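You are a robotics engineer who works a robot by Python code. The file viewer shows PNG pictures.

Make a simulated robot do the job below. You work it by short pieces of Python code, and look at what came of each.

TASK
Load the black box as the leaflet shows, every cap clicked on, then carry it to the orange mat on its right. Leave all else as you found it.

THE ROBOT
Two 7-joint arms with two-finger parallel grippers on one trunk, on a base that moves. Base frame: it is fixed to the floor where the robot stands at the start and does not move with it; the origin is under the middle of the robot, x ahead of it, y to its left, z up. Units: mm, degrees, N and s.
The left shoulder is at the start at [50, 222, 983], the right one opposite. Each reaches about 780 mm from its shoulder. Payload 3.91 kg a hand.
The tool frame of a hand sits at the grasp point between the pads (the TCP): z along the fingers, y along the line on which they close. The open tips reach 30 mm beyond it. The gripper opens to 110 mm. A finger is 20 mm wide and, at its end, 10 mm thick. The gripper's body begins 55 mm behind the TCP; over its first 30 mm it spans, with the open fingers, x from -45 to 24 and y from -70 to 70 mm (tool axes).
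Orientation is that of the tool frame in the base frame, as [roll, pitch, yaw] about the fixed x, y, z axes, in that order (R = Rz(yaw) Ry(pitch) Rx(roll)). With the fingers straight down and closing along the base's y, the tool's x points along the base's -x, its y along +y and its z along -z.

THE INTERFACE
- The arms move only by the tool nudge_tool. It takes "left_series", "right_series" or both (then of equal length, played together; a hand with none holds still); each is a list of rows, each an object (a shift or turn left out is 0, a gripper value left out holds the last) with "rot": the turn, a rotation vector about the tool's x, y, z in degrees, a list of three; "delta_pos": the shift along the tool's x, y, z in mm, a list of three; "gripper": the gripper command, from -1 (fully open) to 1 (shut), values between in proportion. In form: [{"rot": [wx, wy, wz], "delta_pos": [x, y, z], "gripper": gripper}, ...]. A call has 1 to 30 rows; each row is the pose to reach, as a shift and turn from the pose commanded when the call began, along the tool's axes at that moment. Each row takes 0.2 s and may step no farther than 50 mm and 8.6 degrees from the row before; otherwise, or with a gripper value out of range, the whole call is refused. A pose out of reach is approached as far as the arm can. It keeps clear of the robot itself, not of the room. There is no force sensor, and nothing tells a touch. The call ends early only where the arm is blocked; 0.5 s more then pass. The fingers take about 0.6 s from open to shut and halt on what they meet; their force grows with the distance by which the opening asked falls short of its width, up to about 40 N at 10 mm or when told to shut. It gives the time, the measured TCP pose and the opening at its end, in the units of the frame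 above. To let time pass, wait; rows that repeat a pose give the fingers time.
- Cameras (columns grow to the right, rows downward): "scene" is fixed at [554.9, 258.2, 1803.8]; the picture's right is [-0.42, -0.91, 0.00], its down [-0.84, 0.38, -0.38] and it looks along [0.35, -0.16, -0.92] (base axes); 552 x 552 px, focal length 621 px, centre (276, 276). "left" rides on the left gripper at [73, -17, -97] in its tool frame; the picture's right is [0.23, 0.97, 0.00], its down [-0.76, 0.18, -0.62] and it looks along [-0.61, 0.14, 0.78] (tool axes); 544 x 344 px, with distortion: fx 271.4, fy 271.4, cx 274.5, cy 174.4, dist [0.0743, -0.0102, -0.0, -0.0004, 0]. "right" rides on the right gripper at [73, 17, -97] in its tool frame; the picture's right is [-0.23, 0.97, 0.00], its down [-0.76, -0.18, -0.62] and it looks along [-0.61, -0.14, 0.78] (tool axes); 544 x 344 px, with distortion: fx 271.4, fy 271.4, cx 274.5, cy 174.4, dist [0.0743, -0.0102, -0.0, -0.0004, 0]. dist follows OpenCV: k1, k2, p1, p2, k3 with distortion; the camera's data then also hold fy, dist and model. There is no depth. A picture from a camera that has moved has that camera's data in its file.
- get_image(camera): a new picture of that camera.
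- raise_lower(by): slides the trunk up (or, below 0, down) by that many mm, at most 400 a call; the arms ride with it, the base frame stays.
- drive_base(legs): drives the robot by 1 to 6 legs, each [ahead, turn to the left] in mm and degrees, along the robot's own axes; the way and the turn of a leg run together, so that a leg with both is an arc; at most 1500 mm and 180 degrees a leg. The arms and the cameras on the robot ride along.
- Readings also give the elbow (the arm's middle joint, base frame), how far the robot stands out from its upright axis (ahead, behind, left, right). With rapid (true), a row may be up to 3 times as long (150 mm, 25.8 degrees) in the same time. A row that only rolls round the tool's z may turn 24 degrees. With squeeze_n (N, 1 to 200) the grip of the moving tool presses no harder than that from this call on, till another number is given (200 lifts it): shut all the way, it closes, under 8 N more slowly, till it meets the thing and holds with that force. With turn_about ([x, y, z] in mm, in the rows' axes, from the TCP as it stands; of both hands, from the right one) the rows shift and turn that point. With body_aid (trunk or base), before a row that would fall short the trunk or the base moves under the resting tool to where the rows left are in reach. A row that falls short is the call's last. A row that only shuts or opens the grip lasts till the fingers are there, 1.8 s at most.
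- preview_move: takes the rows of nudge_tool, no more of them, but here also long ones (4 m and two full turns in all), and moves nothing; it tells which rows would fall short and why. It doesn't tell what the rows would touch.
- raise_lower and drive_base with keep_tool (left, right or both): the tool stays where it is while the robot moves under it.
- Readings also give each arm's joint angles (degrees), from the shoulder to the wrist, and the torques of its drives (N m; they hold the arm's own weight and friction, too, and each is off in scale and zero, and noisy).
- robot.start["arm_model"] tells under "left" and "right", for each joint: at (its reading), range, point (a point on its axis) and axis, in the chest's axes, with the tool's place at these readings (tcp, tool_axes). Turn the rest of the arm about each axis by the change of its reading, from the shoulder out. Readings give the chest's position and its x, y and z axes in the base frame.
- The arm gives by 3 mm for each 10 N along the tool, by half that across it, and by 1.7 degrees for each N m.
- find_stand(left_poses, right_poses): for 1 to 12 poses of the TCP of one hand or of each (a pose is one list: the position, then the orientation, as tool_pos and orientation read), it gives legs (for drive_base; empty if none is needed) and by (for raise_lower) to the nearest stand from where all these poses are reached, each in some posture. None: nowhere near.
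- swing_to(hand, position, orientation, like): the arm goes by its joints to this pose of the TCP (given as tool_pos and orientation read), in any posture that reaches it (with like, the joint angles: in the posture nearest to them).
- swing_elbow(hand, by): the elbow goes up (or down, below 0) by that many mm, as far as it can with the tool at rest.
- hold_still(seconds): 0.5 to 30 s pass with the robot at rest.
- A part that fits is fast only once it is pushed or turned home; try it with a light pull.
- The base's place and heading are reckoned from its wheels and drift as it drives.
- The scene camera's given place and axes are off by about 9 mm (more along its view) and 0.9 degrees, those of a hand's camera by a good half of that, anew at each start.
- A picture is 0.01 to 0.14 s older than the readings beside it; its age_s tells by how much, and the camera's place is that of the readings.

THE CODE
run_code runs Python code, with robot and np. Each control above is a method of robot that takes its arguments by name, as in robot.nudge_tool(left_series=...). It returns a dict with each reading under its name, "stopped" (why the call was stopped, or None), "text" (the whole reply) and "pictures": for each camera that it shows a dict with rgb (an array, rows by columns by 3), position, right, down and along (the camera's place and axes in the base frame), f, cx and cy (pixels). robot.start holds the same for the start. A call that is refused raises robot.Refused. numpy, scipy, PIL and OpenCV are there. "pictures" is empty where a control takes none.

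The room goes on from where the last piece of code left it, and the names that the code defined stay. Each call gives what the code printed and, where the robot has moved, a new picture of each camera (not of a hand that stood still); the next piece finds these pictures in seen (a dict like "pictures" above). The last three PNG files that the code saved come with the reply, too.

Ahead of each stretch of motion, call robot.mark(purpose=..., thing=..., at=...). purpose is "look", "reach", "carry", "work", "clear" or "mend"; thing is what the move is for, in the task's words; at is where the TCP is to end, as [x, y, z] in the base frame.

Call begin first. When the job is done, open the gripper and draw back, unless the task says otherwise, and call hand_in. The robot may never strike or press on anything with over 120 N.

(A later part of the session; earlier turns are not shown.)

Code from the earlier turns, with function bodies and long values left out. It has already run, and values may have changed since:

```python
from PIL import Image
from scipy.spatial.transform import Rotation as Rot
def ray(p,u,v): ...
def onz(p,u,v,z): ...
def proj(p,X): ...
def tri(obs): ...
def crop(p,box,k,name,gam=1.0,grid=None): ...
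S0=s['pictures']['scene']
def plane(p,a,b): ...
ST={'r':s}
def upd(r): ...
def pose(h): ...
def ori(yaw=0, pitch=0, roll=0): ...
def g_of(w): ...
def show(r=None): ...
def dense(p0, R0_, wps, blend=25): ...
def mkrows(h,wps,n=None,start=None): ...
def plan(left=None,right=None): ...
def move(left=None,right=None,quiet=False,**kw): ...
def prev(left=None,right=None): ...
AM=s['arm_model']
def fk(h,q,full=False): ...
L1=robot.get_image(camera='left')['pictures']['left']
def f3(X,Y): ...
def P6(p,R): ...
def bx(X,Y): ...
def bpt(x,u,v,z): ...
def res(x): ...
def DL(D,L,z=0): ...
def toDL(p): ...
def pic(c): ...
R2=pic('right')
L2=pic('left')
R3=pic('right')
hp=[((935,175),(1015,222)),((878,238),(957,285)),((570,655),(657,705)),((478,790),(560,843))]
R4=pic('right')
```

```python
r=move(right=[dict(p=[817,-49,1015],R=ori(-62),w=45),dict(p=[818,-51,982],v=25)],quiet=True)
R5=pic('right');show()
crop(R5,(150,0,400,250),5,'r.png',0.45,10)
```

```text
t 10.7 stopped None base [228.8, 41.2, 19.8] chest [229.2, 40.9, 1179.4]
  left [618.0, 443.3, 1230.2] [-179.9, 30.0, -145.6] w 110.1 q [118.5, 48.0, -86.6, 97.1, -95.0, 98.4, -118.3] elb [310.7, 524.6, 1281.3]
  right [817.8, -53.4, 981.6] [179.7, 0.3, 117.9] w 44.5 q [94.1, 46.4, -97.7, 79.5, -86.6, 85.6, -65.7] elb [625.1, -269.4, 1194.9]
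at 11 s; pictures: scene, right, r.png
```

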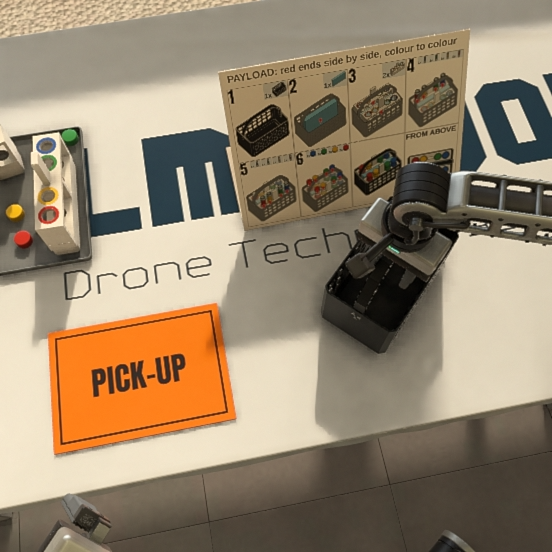

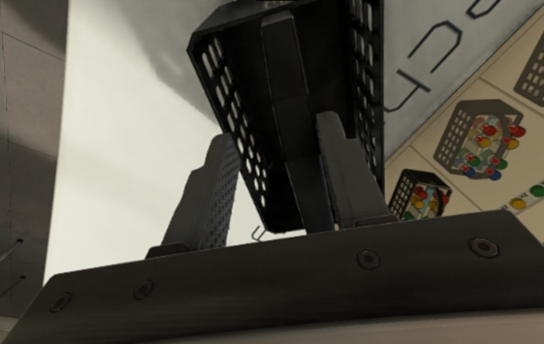

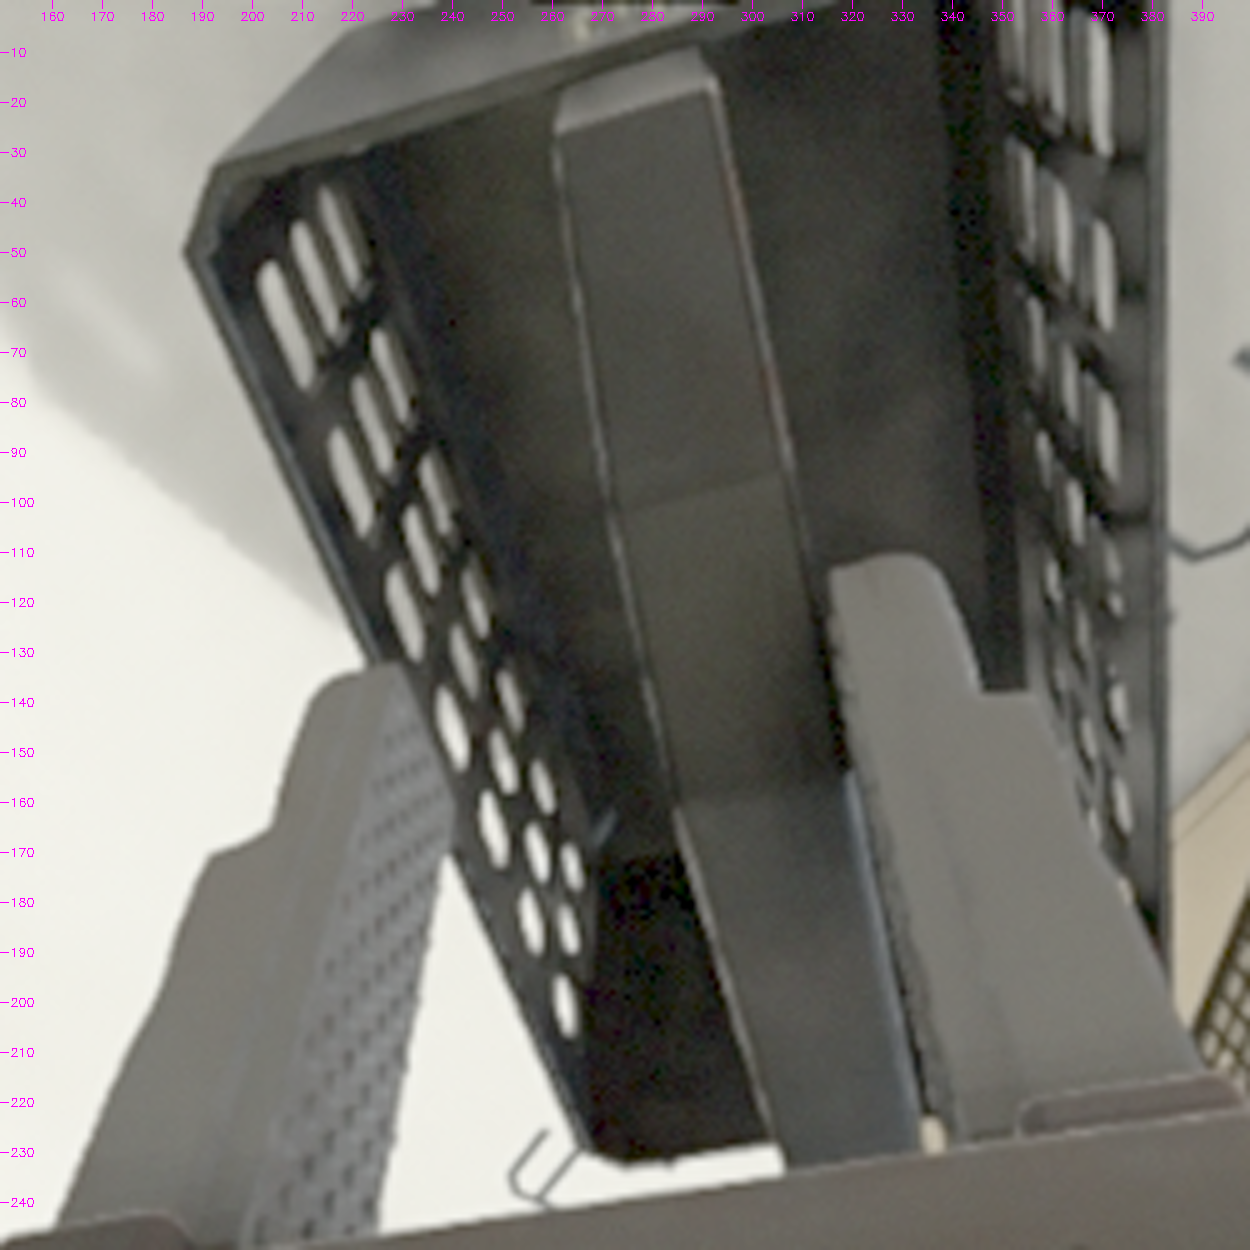

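```python
print(r['text'])
S5=pic('scene')
crop(S5,(305,190,475,375),8,'box.png',0.5,20)
crop(R5,(0,0,544,344),3,'r.png',0.6,50)
for z in (885,):
    print(z,[onz(R5,*q,z) for q in [(186.5,50),(193,32.5),(267.5,229.5),(274,232.5),(383,1),(383.5,190)]])
for z in (965,975,985):print([onz(R5,*q,z) for q in [(271.5,102),(306.5,93.5),(285,161),(319,154)]])
```

```text
time: 10.7
left_tool_pos: [618.0, 443.3, 1230.2]
left_orientation: [-179.9, 30.0, -145.6]
left_width: 110.1
left_joint angles: [118.5, 48.0, -86.6, 97.1, -95.0, 98.4, -118.3]
left_joint torques: [10.53, -1.26, 5.61, -1.51, -0.41, -0.18, 0.07]
left_elbow: [310.7, 524.6, 1281.3]
right_tool_pos: [817.8, -53.4, 981.6]
right_orientation: [179.7, 0.3, 117.9]
right_width: 44.5
right_joint angles: [94.1, 46.4, -97.7, 79.5, -86.6, 85.6, -65.7]
right_joint torques: [13.14, -1.28, 7.88, 0.34, 0.04, 0.02, 0.0]
right_elbow: [625.1, -269.4, 1194.9]
right joints allow a turn about the tool's z of: [240.0, -100.0]
trunk travel left (down, up): [-424.0, 58.0]
robot x, y, heading: [228.8, 41.2, 19.8]
stands out: [581.0, 293.0, 494.0, 489.0]
chest position: [229.2, 40.9, 1179.4]
chest axes: [[0.943, 0.3329, 0.0001], [-0.3329, 0.943, 0.0], [-0.0001, 0.0, 1.0]]
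885 [array([754.3, -45. , 885. ]), array([757.8, -33.5, 885. ]), array([ 849.8, -208.5,  885. ]), array([ 858. , -211.6,  885. ]), array([866.1,  11.8, 885. ]), array([ 942.9, -124.2,  885. ])]
[array([808.9, -30.8, 965. ]), array([822.6, -23.2, 965. ]), array([823.7, -60.2, 965. ]), array([839.2, -51.6, 965. ])]
[array([807.8, -26.5, 975. ]), array([820.4, -19.6, 975. ]), array([821.3, -53.3, 975. ]), array([835.5, -45.5, 975. ])]
[array([806.8, -22.2, 985. ]), array([818.1, -16. , 985. ]), array([819. , -46.5, 985. ]), array([831.8, -39.4, 985. ])]
at 11 s; pictures: box.png, r.png
```

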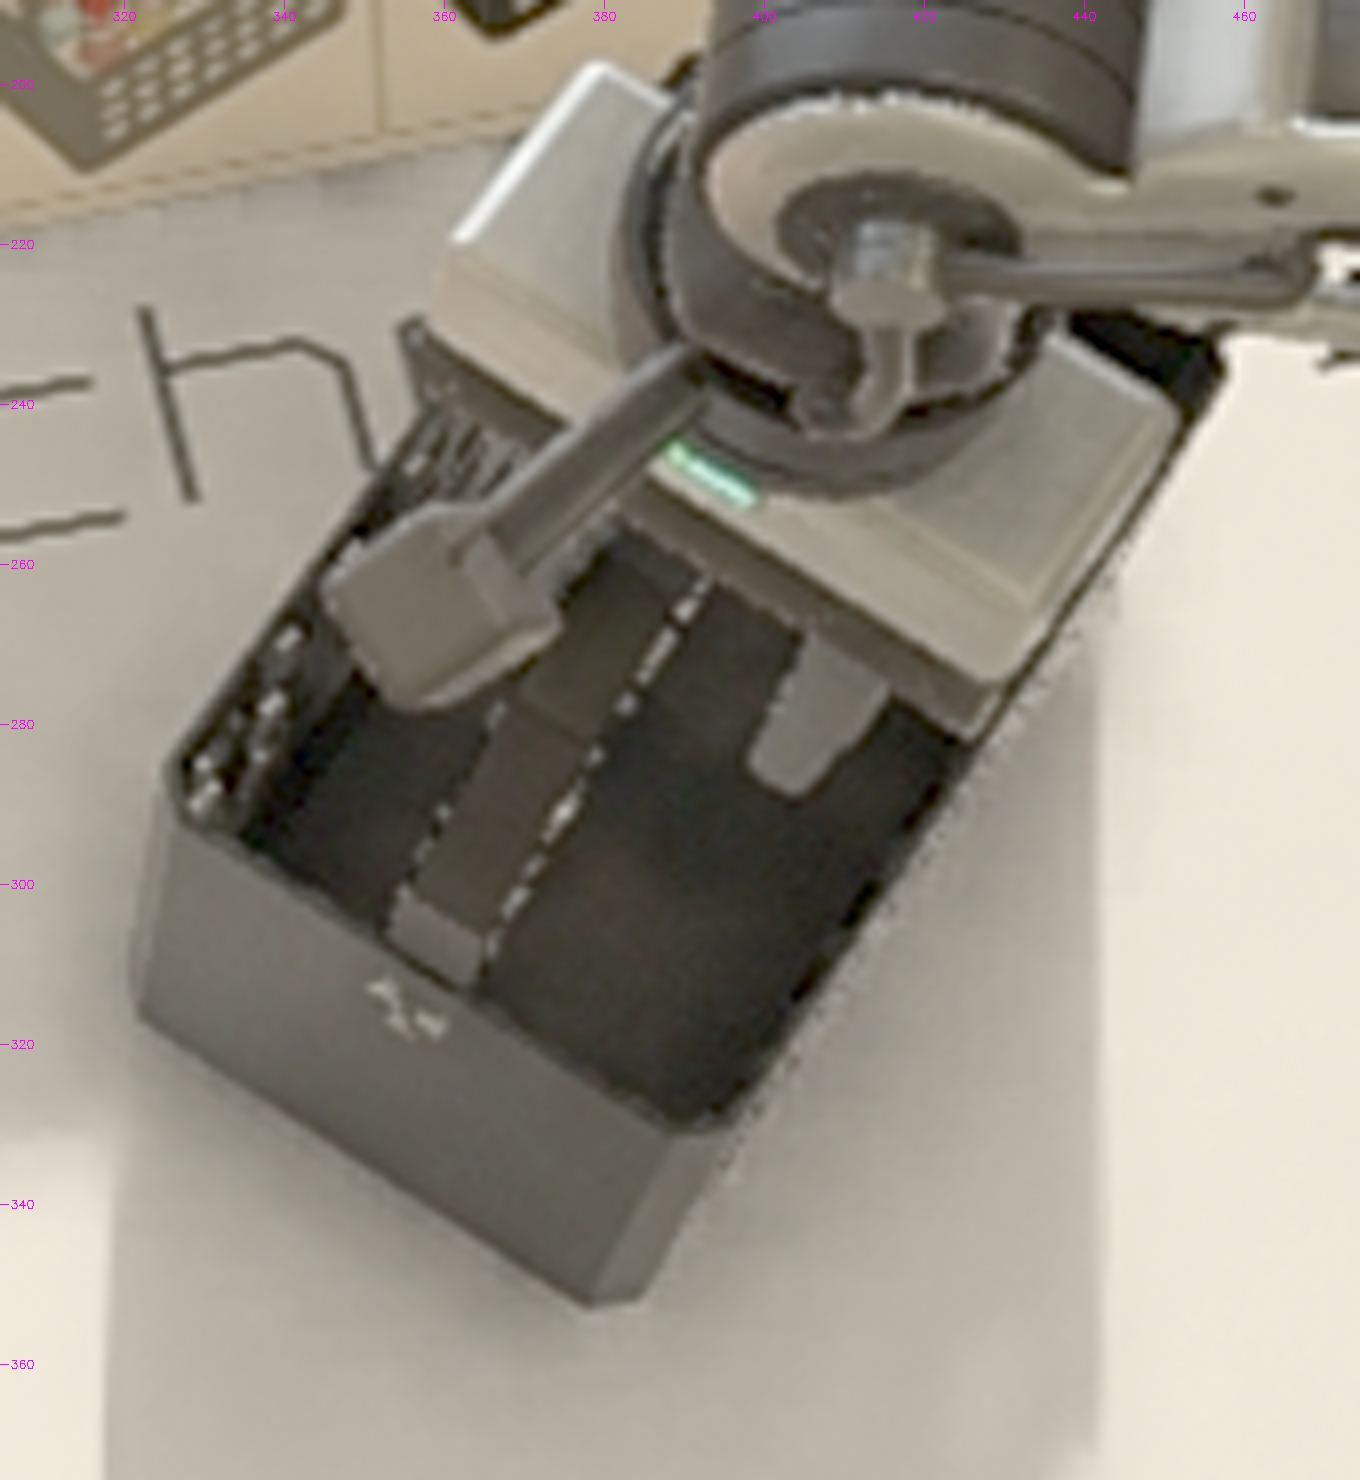

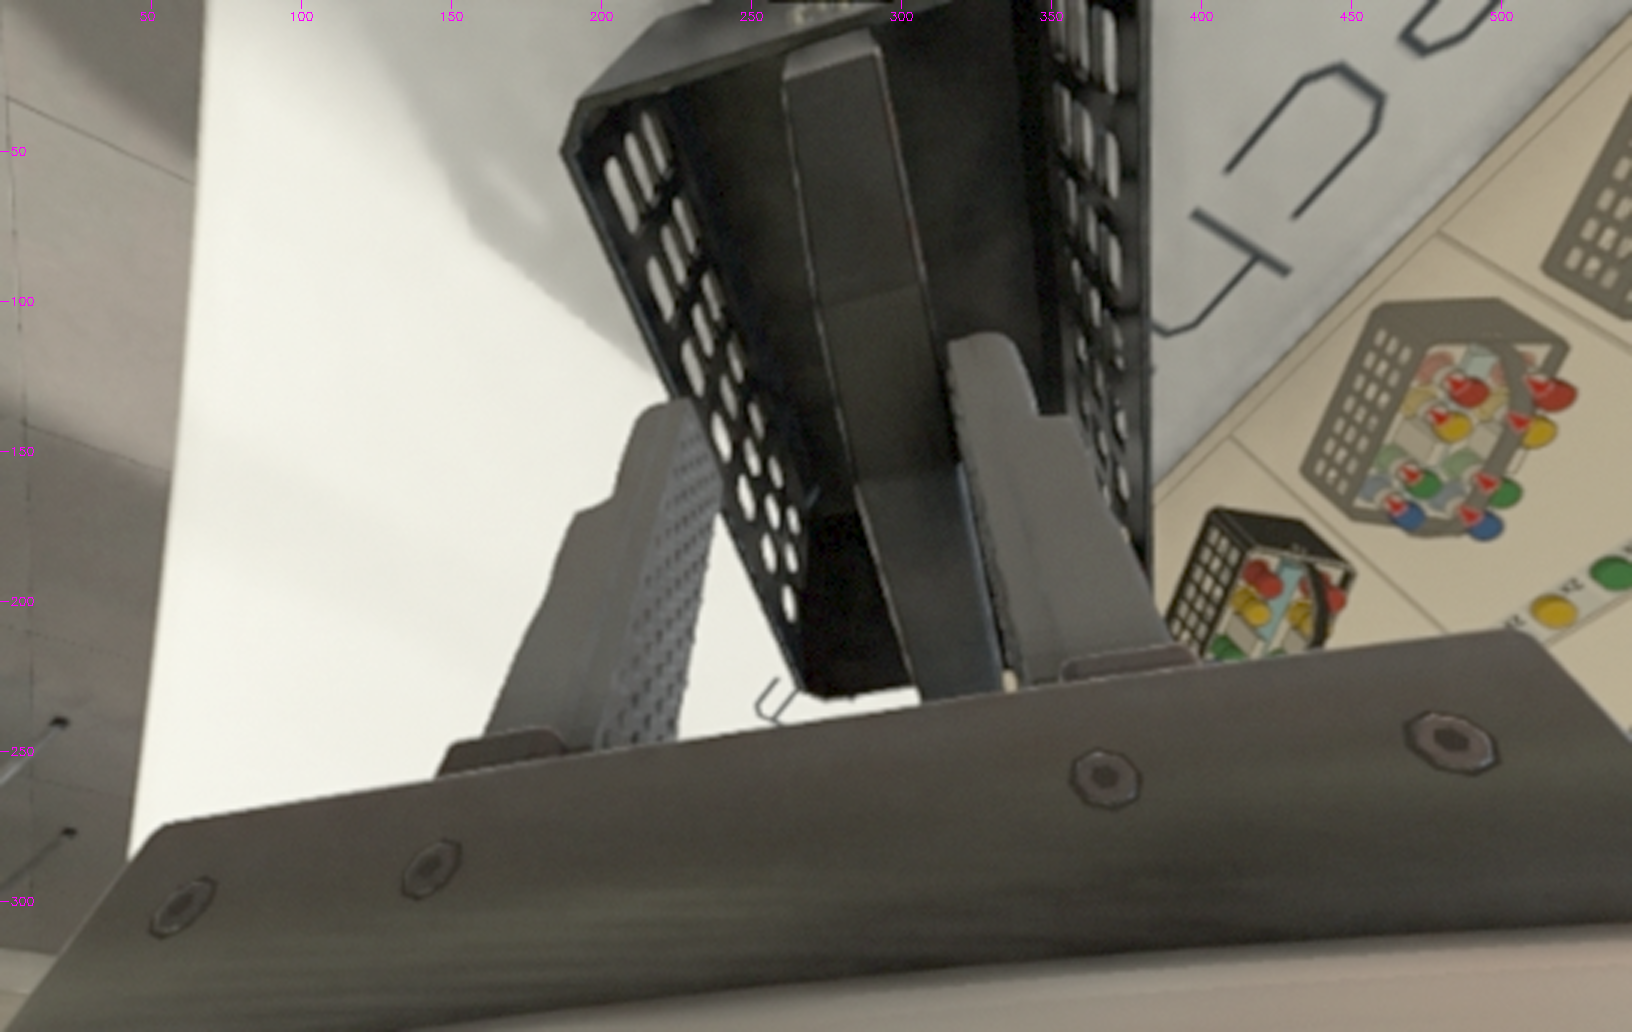

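```python
robot.mark(purpose='reach',thing='black box',at=[854,-95,975])
r=move(right=[dict(p=[854,-95,975],R=ori(-59.7),v=25)],quiet=True)
R6=pic('right');show()
for z in (885,):
    print(proj(R6,[[849.8,-208.5,885],[858,-211.6,885]]))
crop(R6,(150,0,400,250),5,'r.png',0.45,10)
```

```text
t 11.8 stopped None base [228.8, 41.2, 19.8] chest [229.1, 40.9, 1179.4]
  left [617.8, 443.5, 1230.1] [-179.9, 30.0, -145.6] w 110.1 q [118.5, 48.0, -86.7, 97.1, -95.0, 98.4, -118.3] elb [311.4, 525.1, 1283.3]
  right [852.4, -95.2, 976.0] [-179.7, -0.3, 120.6] w 44.5 q [92.6, 46.5, -97.2, 68.3, -86.1, 86.1, -79.4] elb [625.6, -268.6, 1186.7]
[[235.9 199.2]
 [243.5 203.3]]
at 12 s; pictures: scene, right, r.png
```

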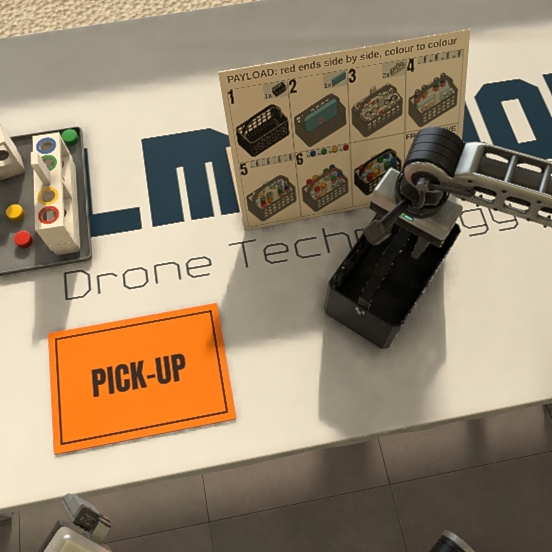

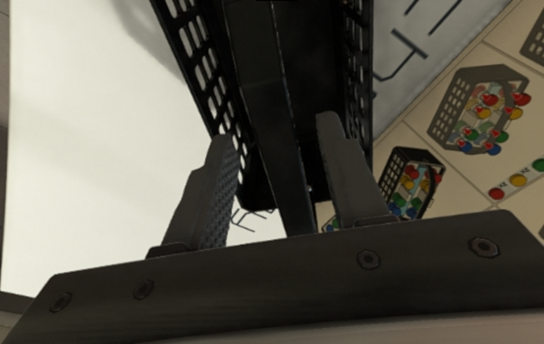

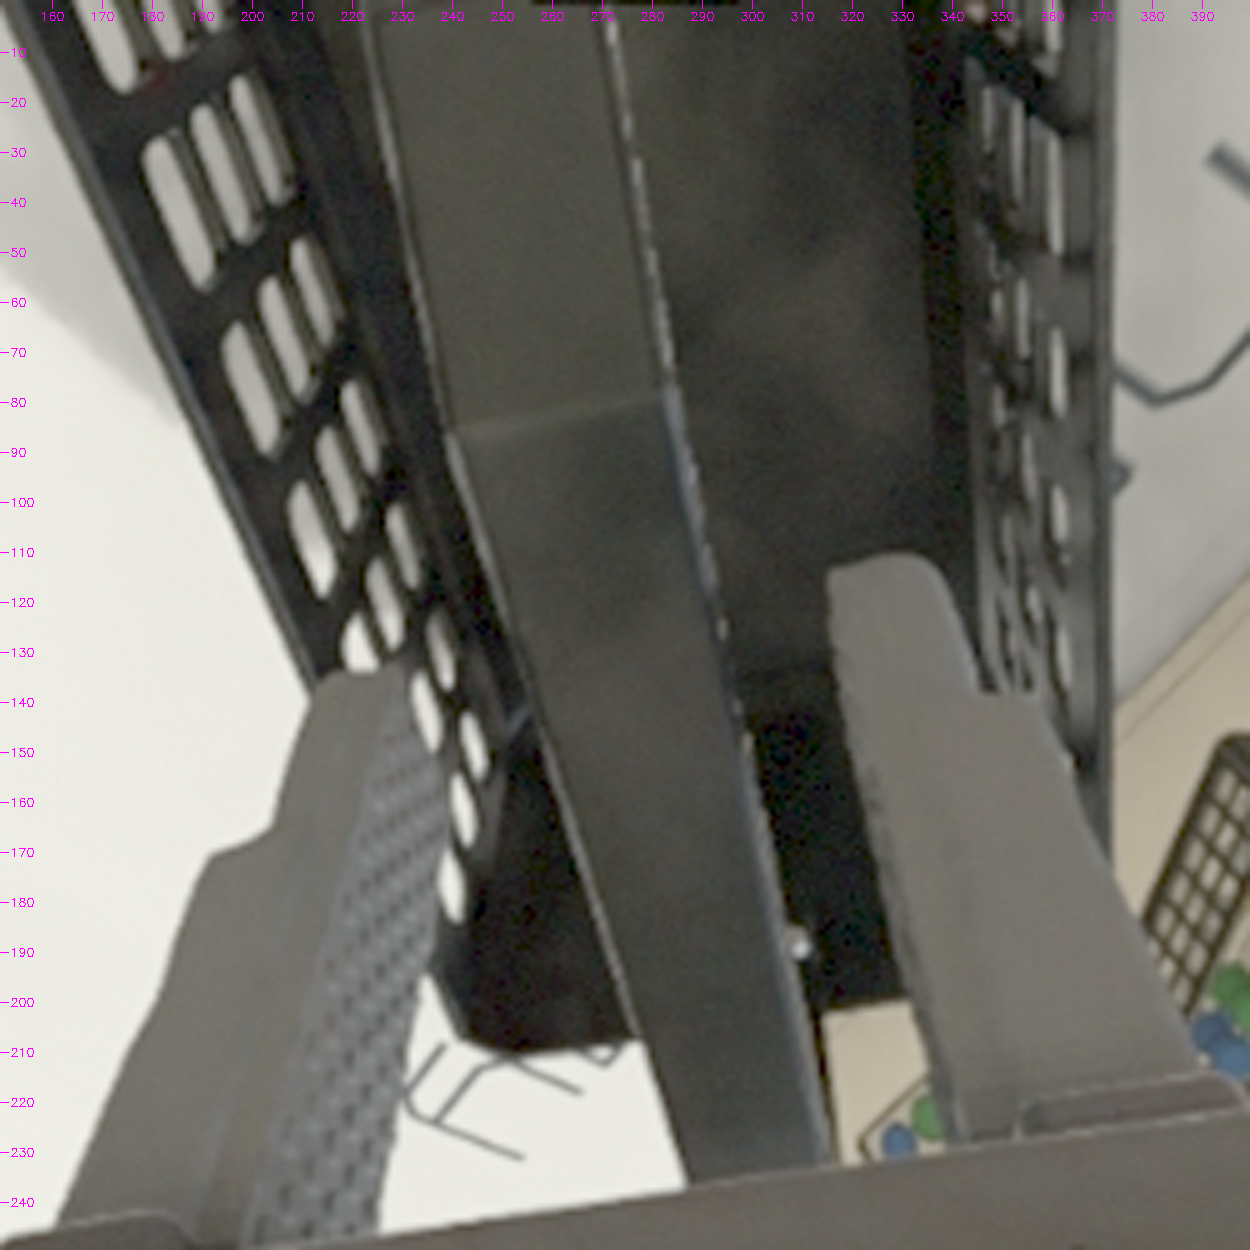

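```python
def intool(p,X): return p['tR'].inv().apply(np.array(X)-p['tp'])
for z in (972,978):
    print([intool(R6,onz(R6,*q,z)) for q in [(222,0),(272,0),(239,87),(284.5,78),(287,236),(317,232)]])
print([intool(R6,onz(R6,*q,885)) for q in [(153,0),(242,207),(249,210),(372.5,1),(372,170)]])
R6b=pic('right');print(np.abs(R6b['rgb'].astype(int)-R6['rgb']).mean())
```

```text
[array([63.9, -0.6,  4.3]), array([60.5, 14.6,  4.2]), array([36.8, -4. ,  4.2]), array([36.2, 13.6,  4.1]), array([-54.1,  -3.9,   3.7]), array([-54.4,  13.6,   3.6])]
[array([64.4,  0.5, -1.7]), array([61.2, 14.8, -1.8]), array([38.9, -2.7, -1.8]), array([38.3, 13.8, -1.9]), array([-46.7,  -2.7,  -2.2]), array([-47. ,  13.9,  -2.3])]
[array([ 65.4, -55.3,  91.6]), array([-108.1,  -56.9,   90.7]), array([-113.7,  -51.4,   90.7]), array([36.4, 67.9, 90.8]), array([-89.6,  67.4,  90.2])]
4.228352641928865
at 12 s; pictures: none, as the robot has not moved
```

```python
p,Rq=pose('right')
tgt=p+Rq.apply([-9,5,3])
robot.mark(purpose='reach',thing='black box',at=[float(x) for x in tgt])
r=move(right=[dict(p=tgt,R=ori(-59.7),w=36),dict(w=0,n=1)])
R7=pic('right')
crop(R7,(150,0,400,250),4,'r.png',0.45,10)
```

```text
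t 12.7 stopped None base [228.8, 41.2, 19.8] chest [228.4, 42.3, 1179.2]
  left [617.3, 443.6, 1230.1] [-179.9, 30.1, -145.6] w 110.1 q [118.5, 48.0, -86.7, 97.1, -95.0, 98.4, -118.3] elb [311.4, 525.1, 1283.3]
  right [861.4, -99.7, 975.5] [-179.9, 0.0, 120.0] w 19.2 q [92.3, 45.4, -97.1, 65.2, -86.3, 85.8, -81.0] elb [628.2, -264.6, 1184.3]
at 13 s; pictures: scene, right, r.png
```

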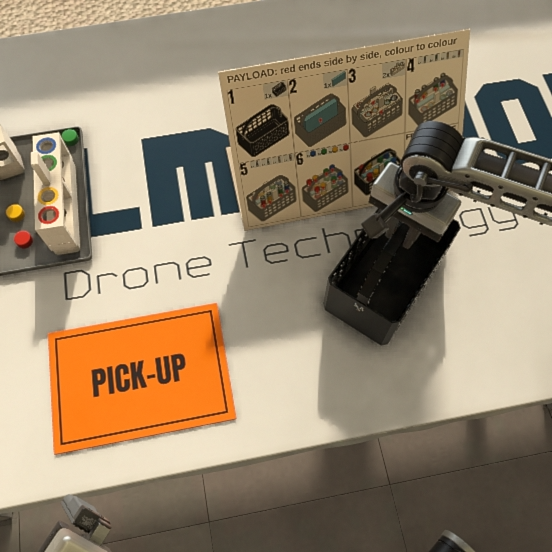

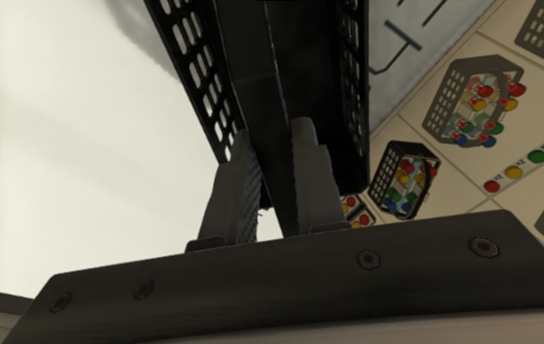

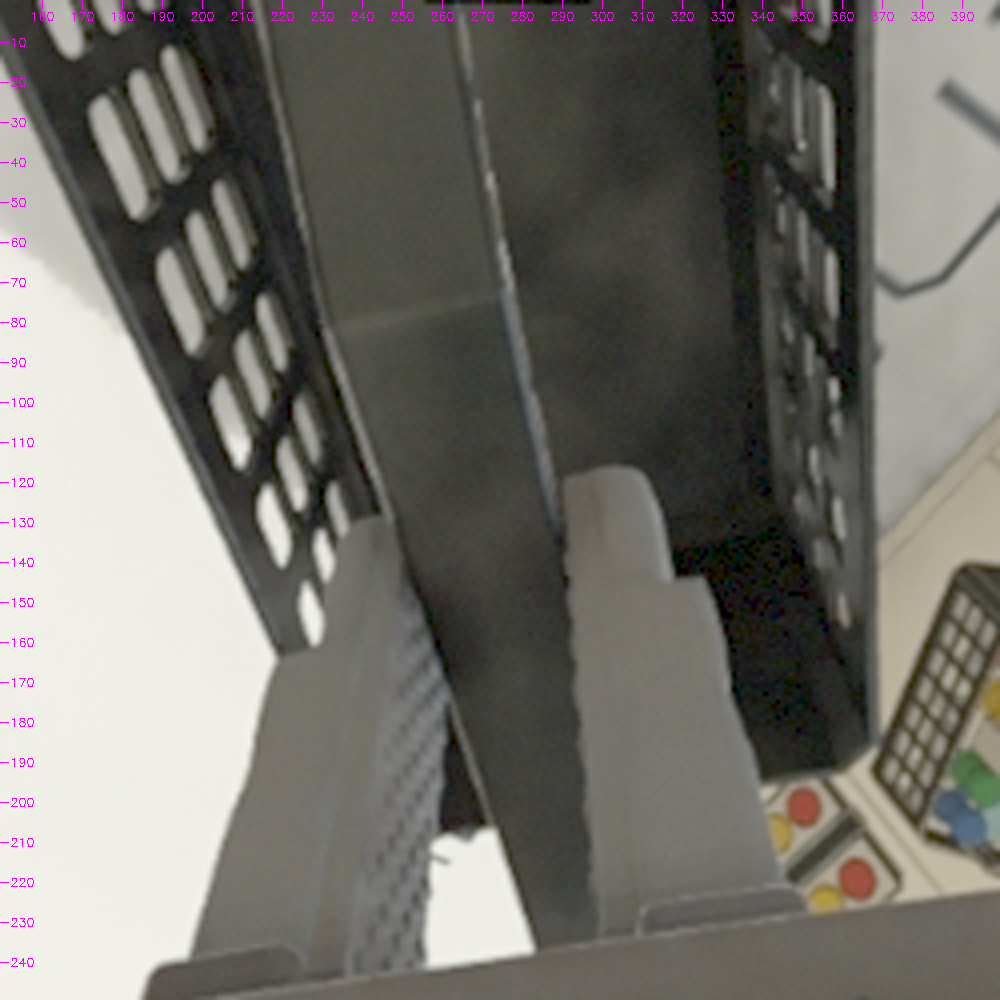

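```python
def ik(h,p,R,q0,it=60):
    m=AM[h];lo,hi=np.array(m['range']).T;q=np.array(q0,float);Rm=R.as_matrix()
    for _ in range(it):
        pp,Rt,pts,axs=fk(h,q,True)
        e=np.r_[p-pp,200*Rot.from_matrix(Rm@Rt.T).as_rotvec()]
        J=np.vstack([np.cross(axs,pp-pts).T,200*axs.T])
        Ji=J.T@np.linalg.inv(J@J.T+100*np.eye(6))
        mar=np.minimum(q-lo,hi-q);g=np.where(q-lo<hi-q,1,-1)*np.clip(20-mar,0,30)*0.004
        dq=Ji@e+(np.eye(7)-Ji@J)@g
        dq*=min(1,.3/max(1e-9,np.abs(dq).max()))
        q=np.clip(q+np.degrees(dq),lo,hi)
    pp,Rt=fk(h,q)
    err=np.linalg.norm(p-pp)+200*Rot.from_matrix(Rm@Rt.T).magnitude()
    return q,err,np.minimum(q-lo,hi-q)
def test(stand,cz,h,D,L,z,yaw,pitch=0):
    th=np.radians(stand[2]);c,sn=np.cos(th),np.sin(th);d=np.array([D-stand[0],L-stand[1]])
    p=np.array([c*d[0]+sn*d[1],-sn*d[0]+c*d[1],z-cz]);best=None
    for q7 in(-120,0,120):
        q0=list(AM[h]['at']);q0[6]=q7
        q,e,m=ik(h,p,ori(yaw-stand[2],pitch),q0,40)
        sc=m.min() if e<2 else -e
        if best is None or sc>best[0]:best=(sc,q,m.argmin()+1)
    return best
T=dict(green=(670,1241,805,0),greenUp=(670,1241,1000,0),rack1=(518,1264,935,0),rack1Up=(518,1264,1080,0),pack=(660,1550,900,-90),packUp=(660,1550,1050,-90),tube=(455,1590,890,0),tubeUp=(455,1590,1050,0),tube2=(525,1590,890,0),capnear=(660,1590,805,0),box=(230,1490,900,-90),boxUp=(230,1560,1090,-90),boxn=(310,1630,900,-90))
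for stand,cz in (((430,1935,-110),1100),((430,1935,-120),1100),((400,1935,-120),1120),((400,1935,-120),1060)):
    print(stand,cz,{k:(round(b[0]),int(b[2]),round(b[1][6])) for k,v in T.items() for b in [test(stand,cz,'left',*v)]})
```

```text
(430, 1935, -110) 1100 {'green': (20, 4, -84), 'greenUp': (16, 6, -82), 'rack1': (22, 6, -57), 'rack1Up': (9, 6, -68), 'pack': (10, 4, -119), 'packUp': (1, 6, -115), 'tube': (13, 4, 14), 'tubeUp': (19, 6, 10), 'tube2': (5, 4, 5), 'capnear': (6, 4, -22), 'box': (25, 6, -95), 'boxUp': (18, 6, -88), 'boxn': (26, 6, -63)}
(430, 1935, -120) 1100 {'green': (38, 6, -74), 'greenUp': (14, 6, -73), 'rack1': (21, 6, -50), 'rack1Up': (11, 6, -56), 'pack': (4, 4, -123), 'packUp': (8, 6, -122), 'tube': (4, 4, 18), 'tubeUp': (12, 4, 18), 'tube2': (-26, 4, 7), 'capnear': (2, 4, -22), 'box': (25, 6, -87), 'boxUp': (18, 6, -80), 'boxn': (23, 4, -56)}
(400, 1935, -120) 1120 {'green': (38, 4, -80), 'greenUp': (16, 6, -77), 'rack1': (23, 6, -52), 'rack1Up': (12, 6, -56), 'pack': (7, 4, -130), 'packUp': (12, 4, -131), 'tube': (1, 4, 14), 'tubeUp': (7, 4, 16), 'tube2': (-37, 4, 0), 'capnear': (6, 4, -28), 'box': (26, 6, -85), 'boxUp': (18, 6, -77), 'boxn': (18, 4, -56)}
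(400, 1935, -120) 1060 {'green': (33, 6, -77), 'greenUp': (10, 6, -80), 'rack1': (18, 6, -53), 'rack1Up': (7, 6, -62), 'pack': (7, 4, -131), 'packUp': (13, 6, -136), 'tube': (1, 4, 15), 'tubeUp': (12, 6, 10), 'tube2': (-40, 4, 0), 'capnear': (1, 4, -36), 'box': (21, 6, -85), 'boxUp': (16, 6, -82), 'boxn': (18, 4, -55)}
at 13 s; pictures: none, as the robot has not moved
```

```python
def B(x,y,z):
    r=ST['r'];b=r['robot x, y, heading'];c,sn=np.cos(np.radians(b[2])),np.sin(np.radians(b[2]))
    return np.array([b[0]+c*x-sn*y,b[1]+sn*x+c*y,z])
def HD(): return ST['r']['robot x, y, heading'][2]
p,Rq=pose('right')
rw=[dict(p=p+[-4,0,45],v=30),dict(p=B(530,-200,1175),R=ori(HD()+5))]
lw=[dict(p=B(460,230,1175),R=ori(HD()+5,8))]
prev(left=lw,right=rw)
robot.mark(purpose='carry',thing='black box',at=[float(x) for x in DL(265,1540,975)])
r=move(left=lw,right=rw)
S8=pic('scene');crop(S8,(300,150,552,450),4,'s.png',0.6,20)
```

```text
every row is in reach
t 15.8 stopped None base [228.8, 41.2, 19.8] chest [230.2, 39.6, 1180.1]
  left [584.2, 412.3, 1173.6] [-179.9, 8.0, -155.1] w 110.1 q [112.3, 47.7, -85.7, 95.4, -79.1, 104.2, -125.3] elb [323.0, 529.6, 1262.2]
  right [796.6, 30.9, 1173.0] [-179.8, 0.0, -155.0] w 19.2 q [109.2, 29.3, -87.1, 65.4, -79.7, 108.0, -147.3] elb [635.5, -186.5, 1270.4]
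at 16 s; pictures: scene, right, left, s.png
```

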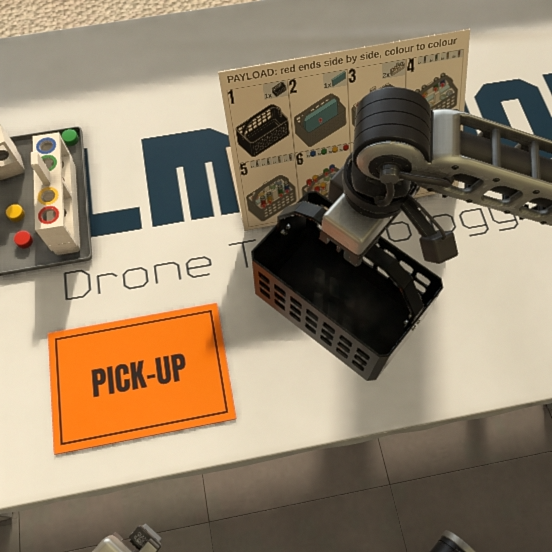

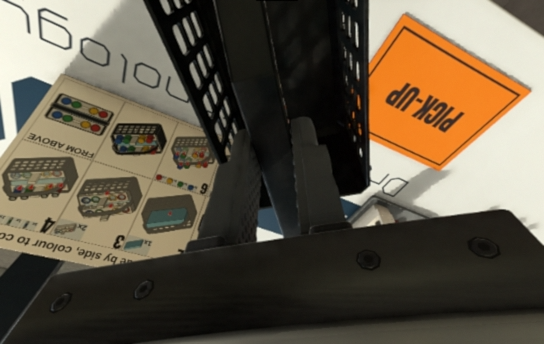

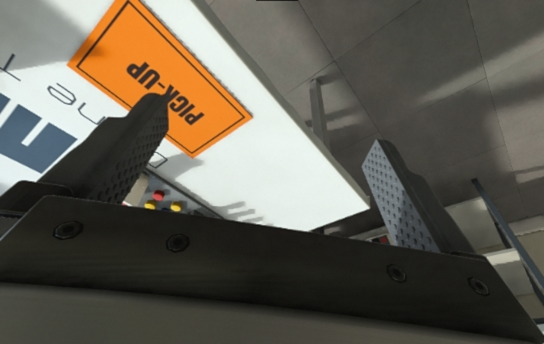

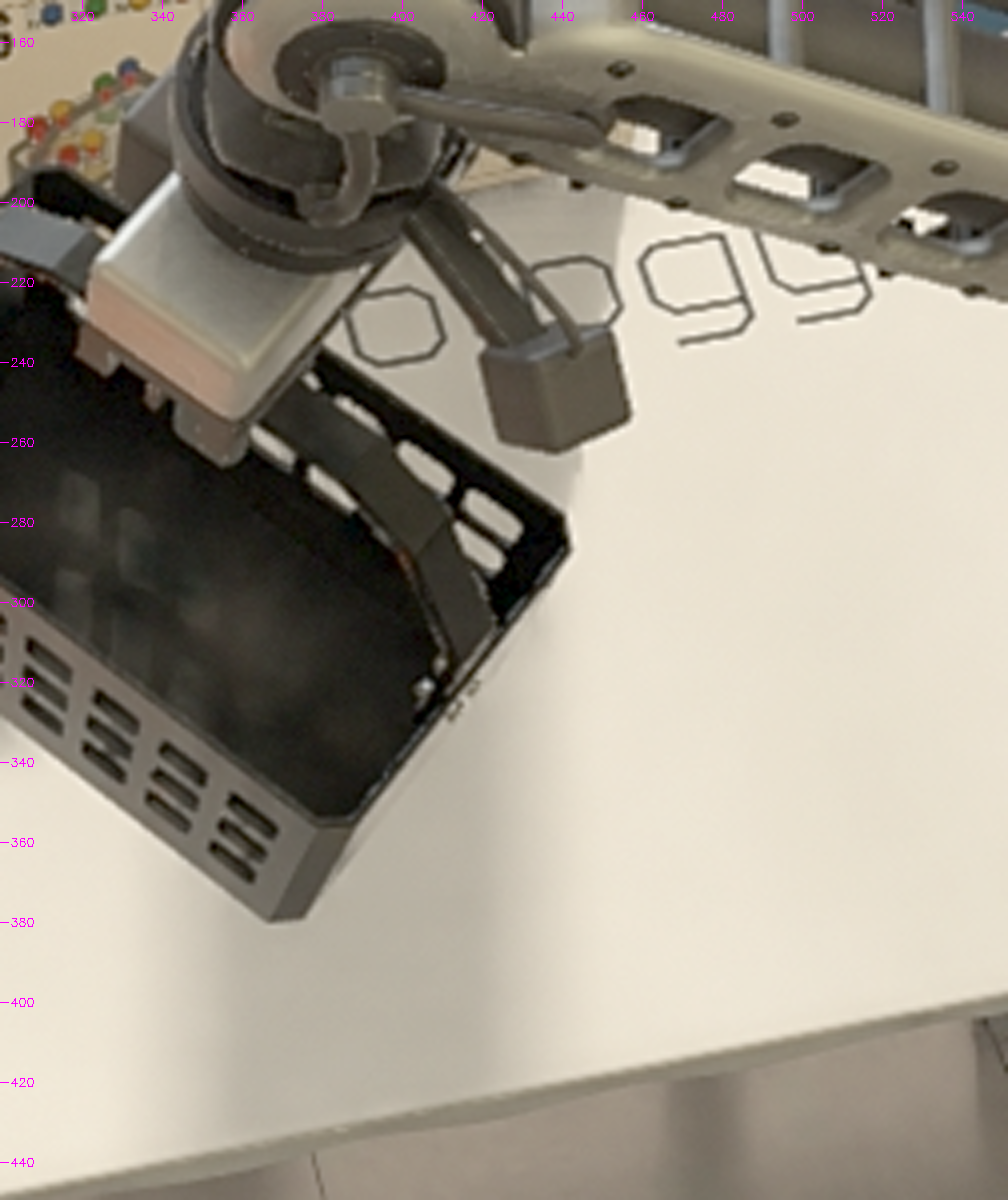

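```python
L8=pic('left');R8=pic('right')
crop(L8,(0,0,544,344),3,'l.png',0.8,50)
print('leg foot',toDL(onz(L8,314,80,0)))
print('corner',toDL(onz(L8,369,208,765)),toDL(onz(L2,356,105.5,765)),toDL(onz(L1,446,128,765)))
print('shelf foot',toDL(onz(L8,475,181,0)),toDL(onz(L2,461,92,0)),toDL(onz(L2,301,123,0)))
for z in (700,765,850,900): print('tab2',z,toDL(onz(L2,199,168,z)),toDL(onz(L2,298,221,z)),toDL(onz(L2,488,222,z)))
def sim(legs,st=None):
    b=ST['r']['robot x, y, heading'];d=toDL([b[0],b[1],0]);D,L,th=st or (d[0],d[1],b[2]+13.3);out=[]
    for a,t in legs:
        for k in range(50):
            th+=t/100;D+=a/50*np.cos(np.radians(th));L+=a/50*np.sin(np.radians(th));th+=t/100
        out.append((round(D),round(L),round(th,1)))
    return out
print(sim([[100,57],[900,0],[707,-90]]))
```

```text
leg foot [ 105.4 1677.2    0. ]
corner [  21.6 1752.4  765. ] [  20.3 1750.2  765. ] [   7.5 1745.9  765. ]
shelf foot [-318.3 2903.1    0. ] [-312.5 2859.9    0. ] [ 768.9 2797.     0. ]
tab2 700 [1008.8 2067.5  700. ] [ 990.  3314.1  700. ] [-379.3 3385.6  700. ]
tab2 765 [ 876.1 1957.1  765. ] [ 859.4 3062.9  765. ] [-355.2 3126.4  765. ]
tab2 850 [ 702.7 1812.7  850. ] [ 688.7 2734.5  850. ] [-323.8 2787.4  850. ]
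tab2 900 [ 600.6 1727.7  900. ] [ 588.3 2541.3  900. ] [-305.3 2588.   900. ]
[(-344, 786, 90.1), (-346, 1686, 90.1), (103, 2137, 0.1)]
at 16 s; pictures: l.png
```

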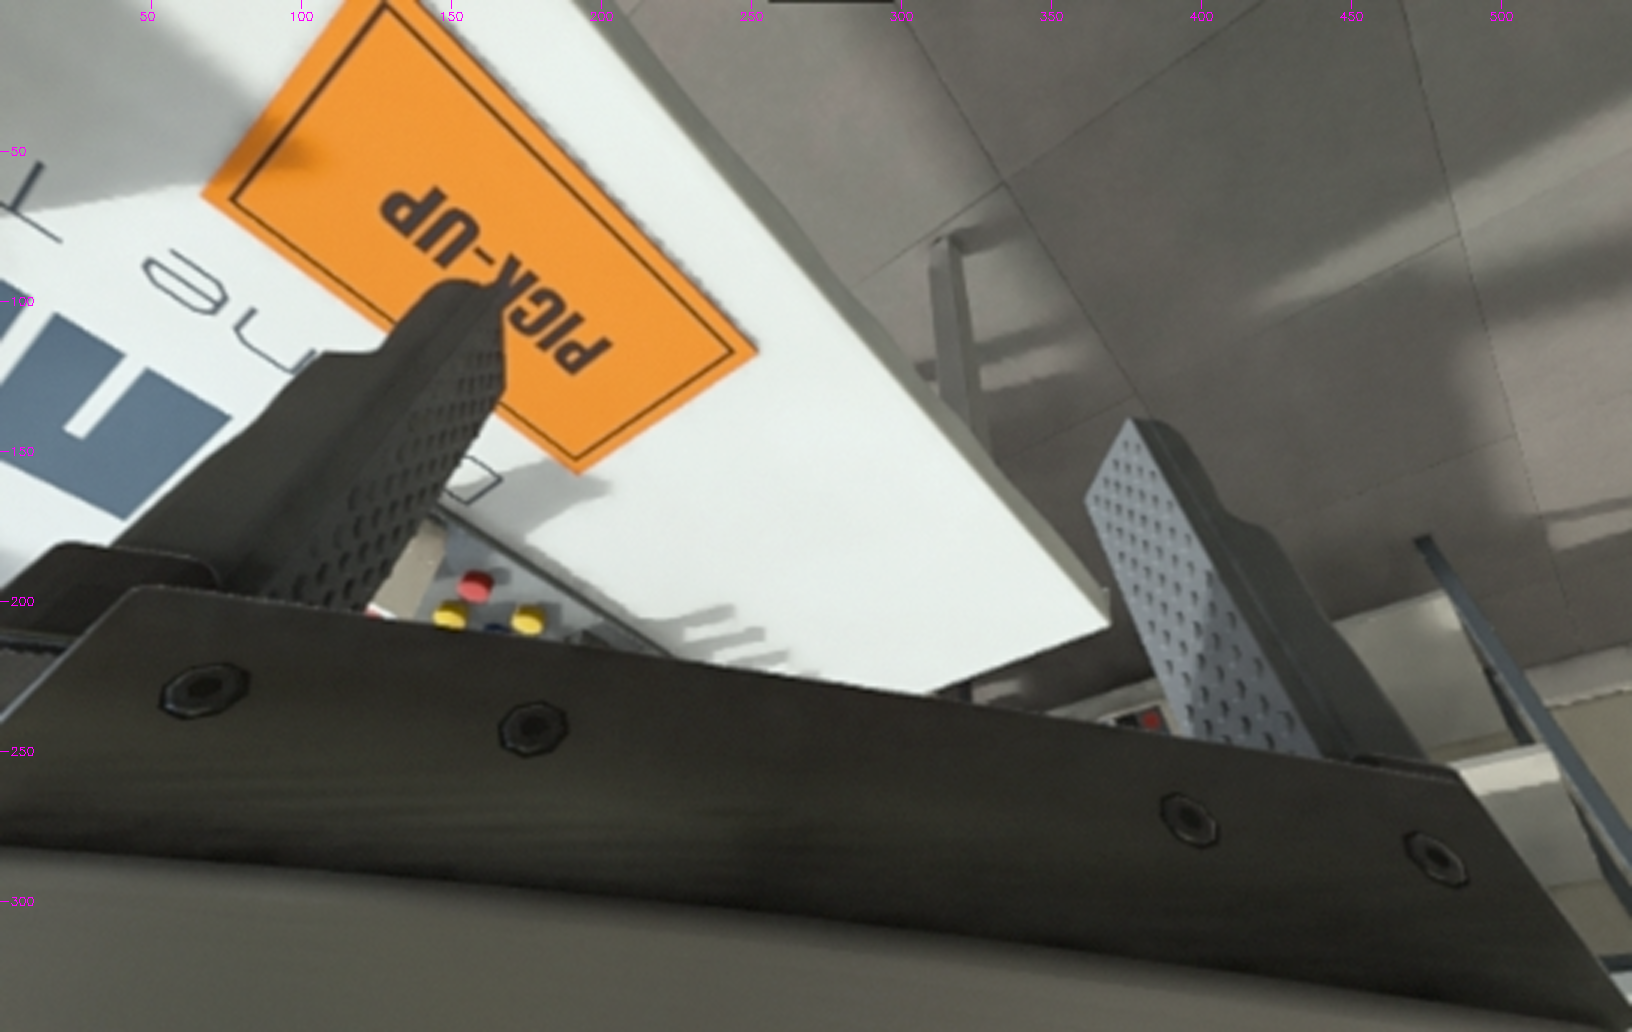

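```python
legs=[[100,57],[930,0],[452,-57.5],[452,-57.5]]
print(sim(legs))
r=upd(robot.drive_base(legs=legs));show();print(r['text'][:200])
L9=pic('left');R9=pic('right')
Image.fromarray(L9['rgb'][::-1,::-1]).resize((1632,1032),Image.LANCZOS).save('l.png')
Image.fromarray(R9['rgb'][::-1,::-1]).resize((1632,1032),Image.LANCZOS).save('r.png')
```

```text
[(-344, 786, 90.1), (-346, 1716, 90.1), (-138, 2096, 32.6), (294, 2125, -24.9)]
t 28.6 stopped None base [1242.9, 1272.9, -38.0] chest [1243.0, 1271.8, 1179.9]
  left [1746.8, 1172.0, 1173.1] [-179.8, 8.0, 147.5] w 110.1 q [112.2, 47.7, -85.5, 95.5, -79.2, 104.3, -125.3] elb [1701.2, 1456.7, 1262.6]
  right [1540.0, 788.6, 1173.1] [-179.8, 0.0, 147.3] w 19.2 q [109.1, 29.3, -87.0, 65.4, -79.7, 108.1, -147.1] elb [1268.7, 808.2, 1272.0]
time: 28.6
left_tool_pos: [1746.8, 1172.0, 1173.1]
left_orientation: [-179.8, 8.0, 147.5]
left_width: 110.1
left_joint angles: [112.2, 47.7, -85.5, 95.5, -79.2, 104.3, -125.3]
left_joint torques: [10.
at 29 s; pictures: scene, right, left, l.png, r.png
```

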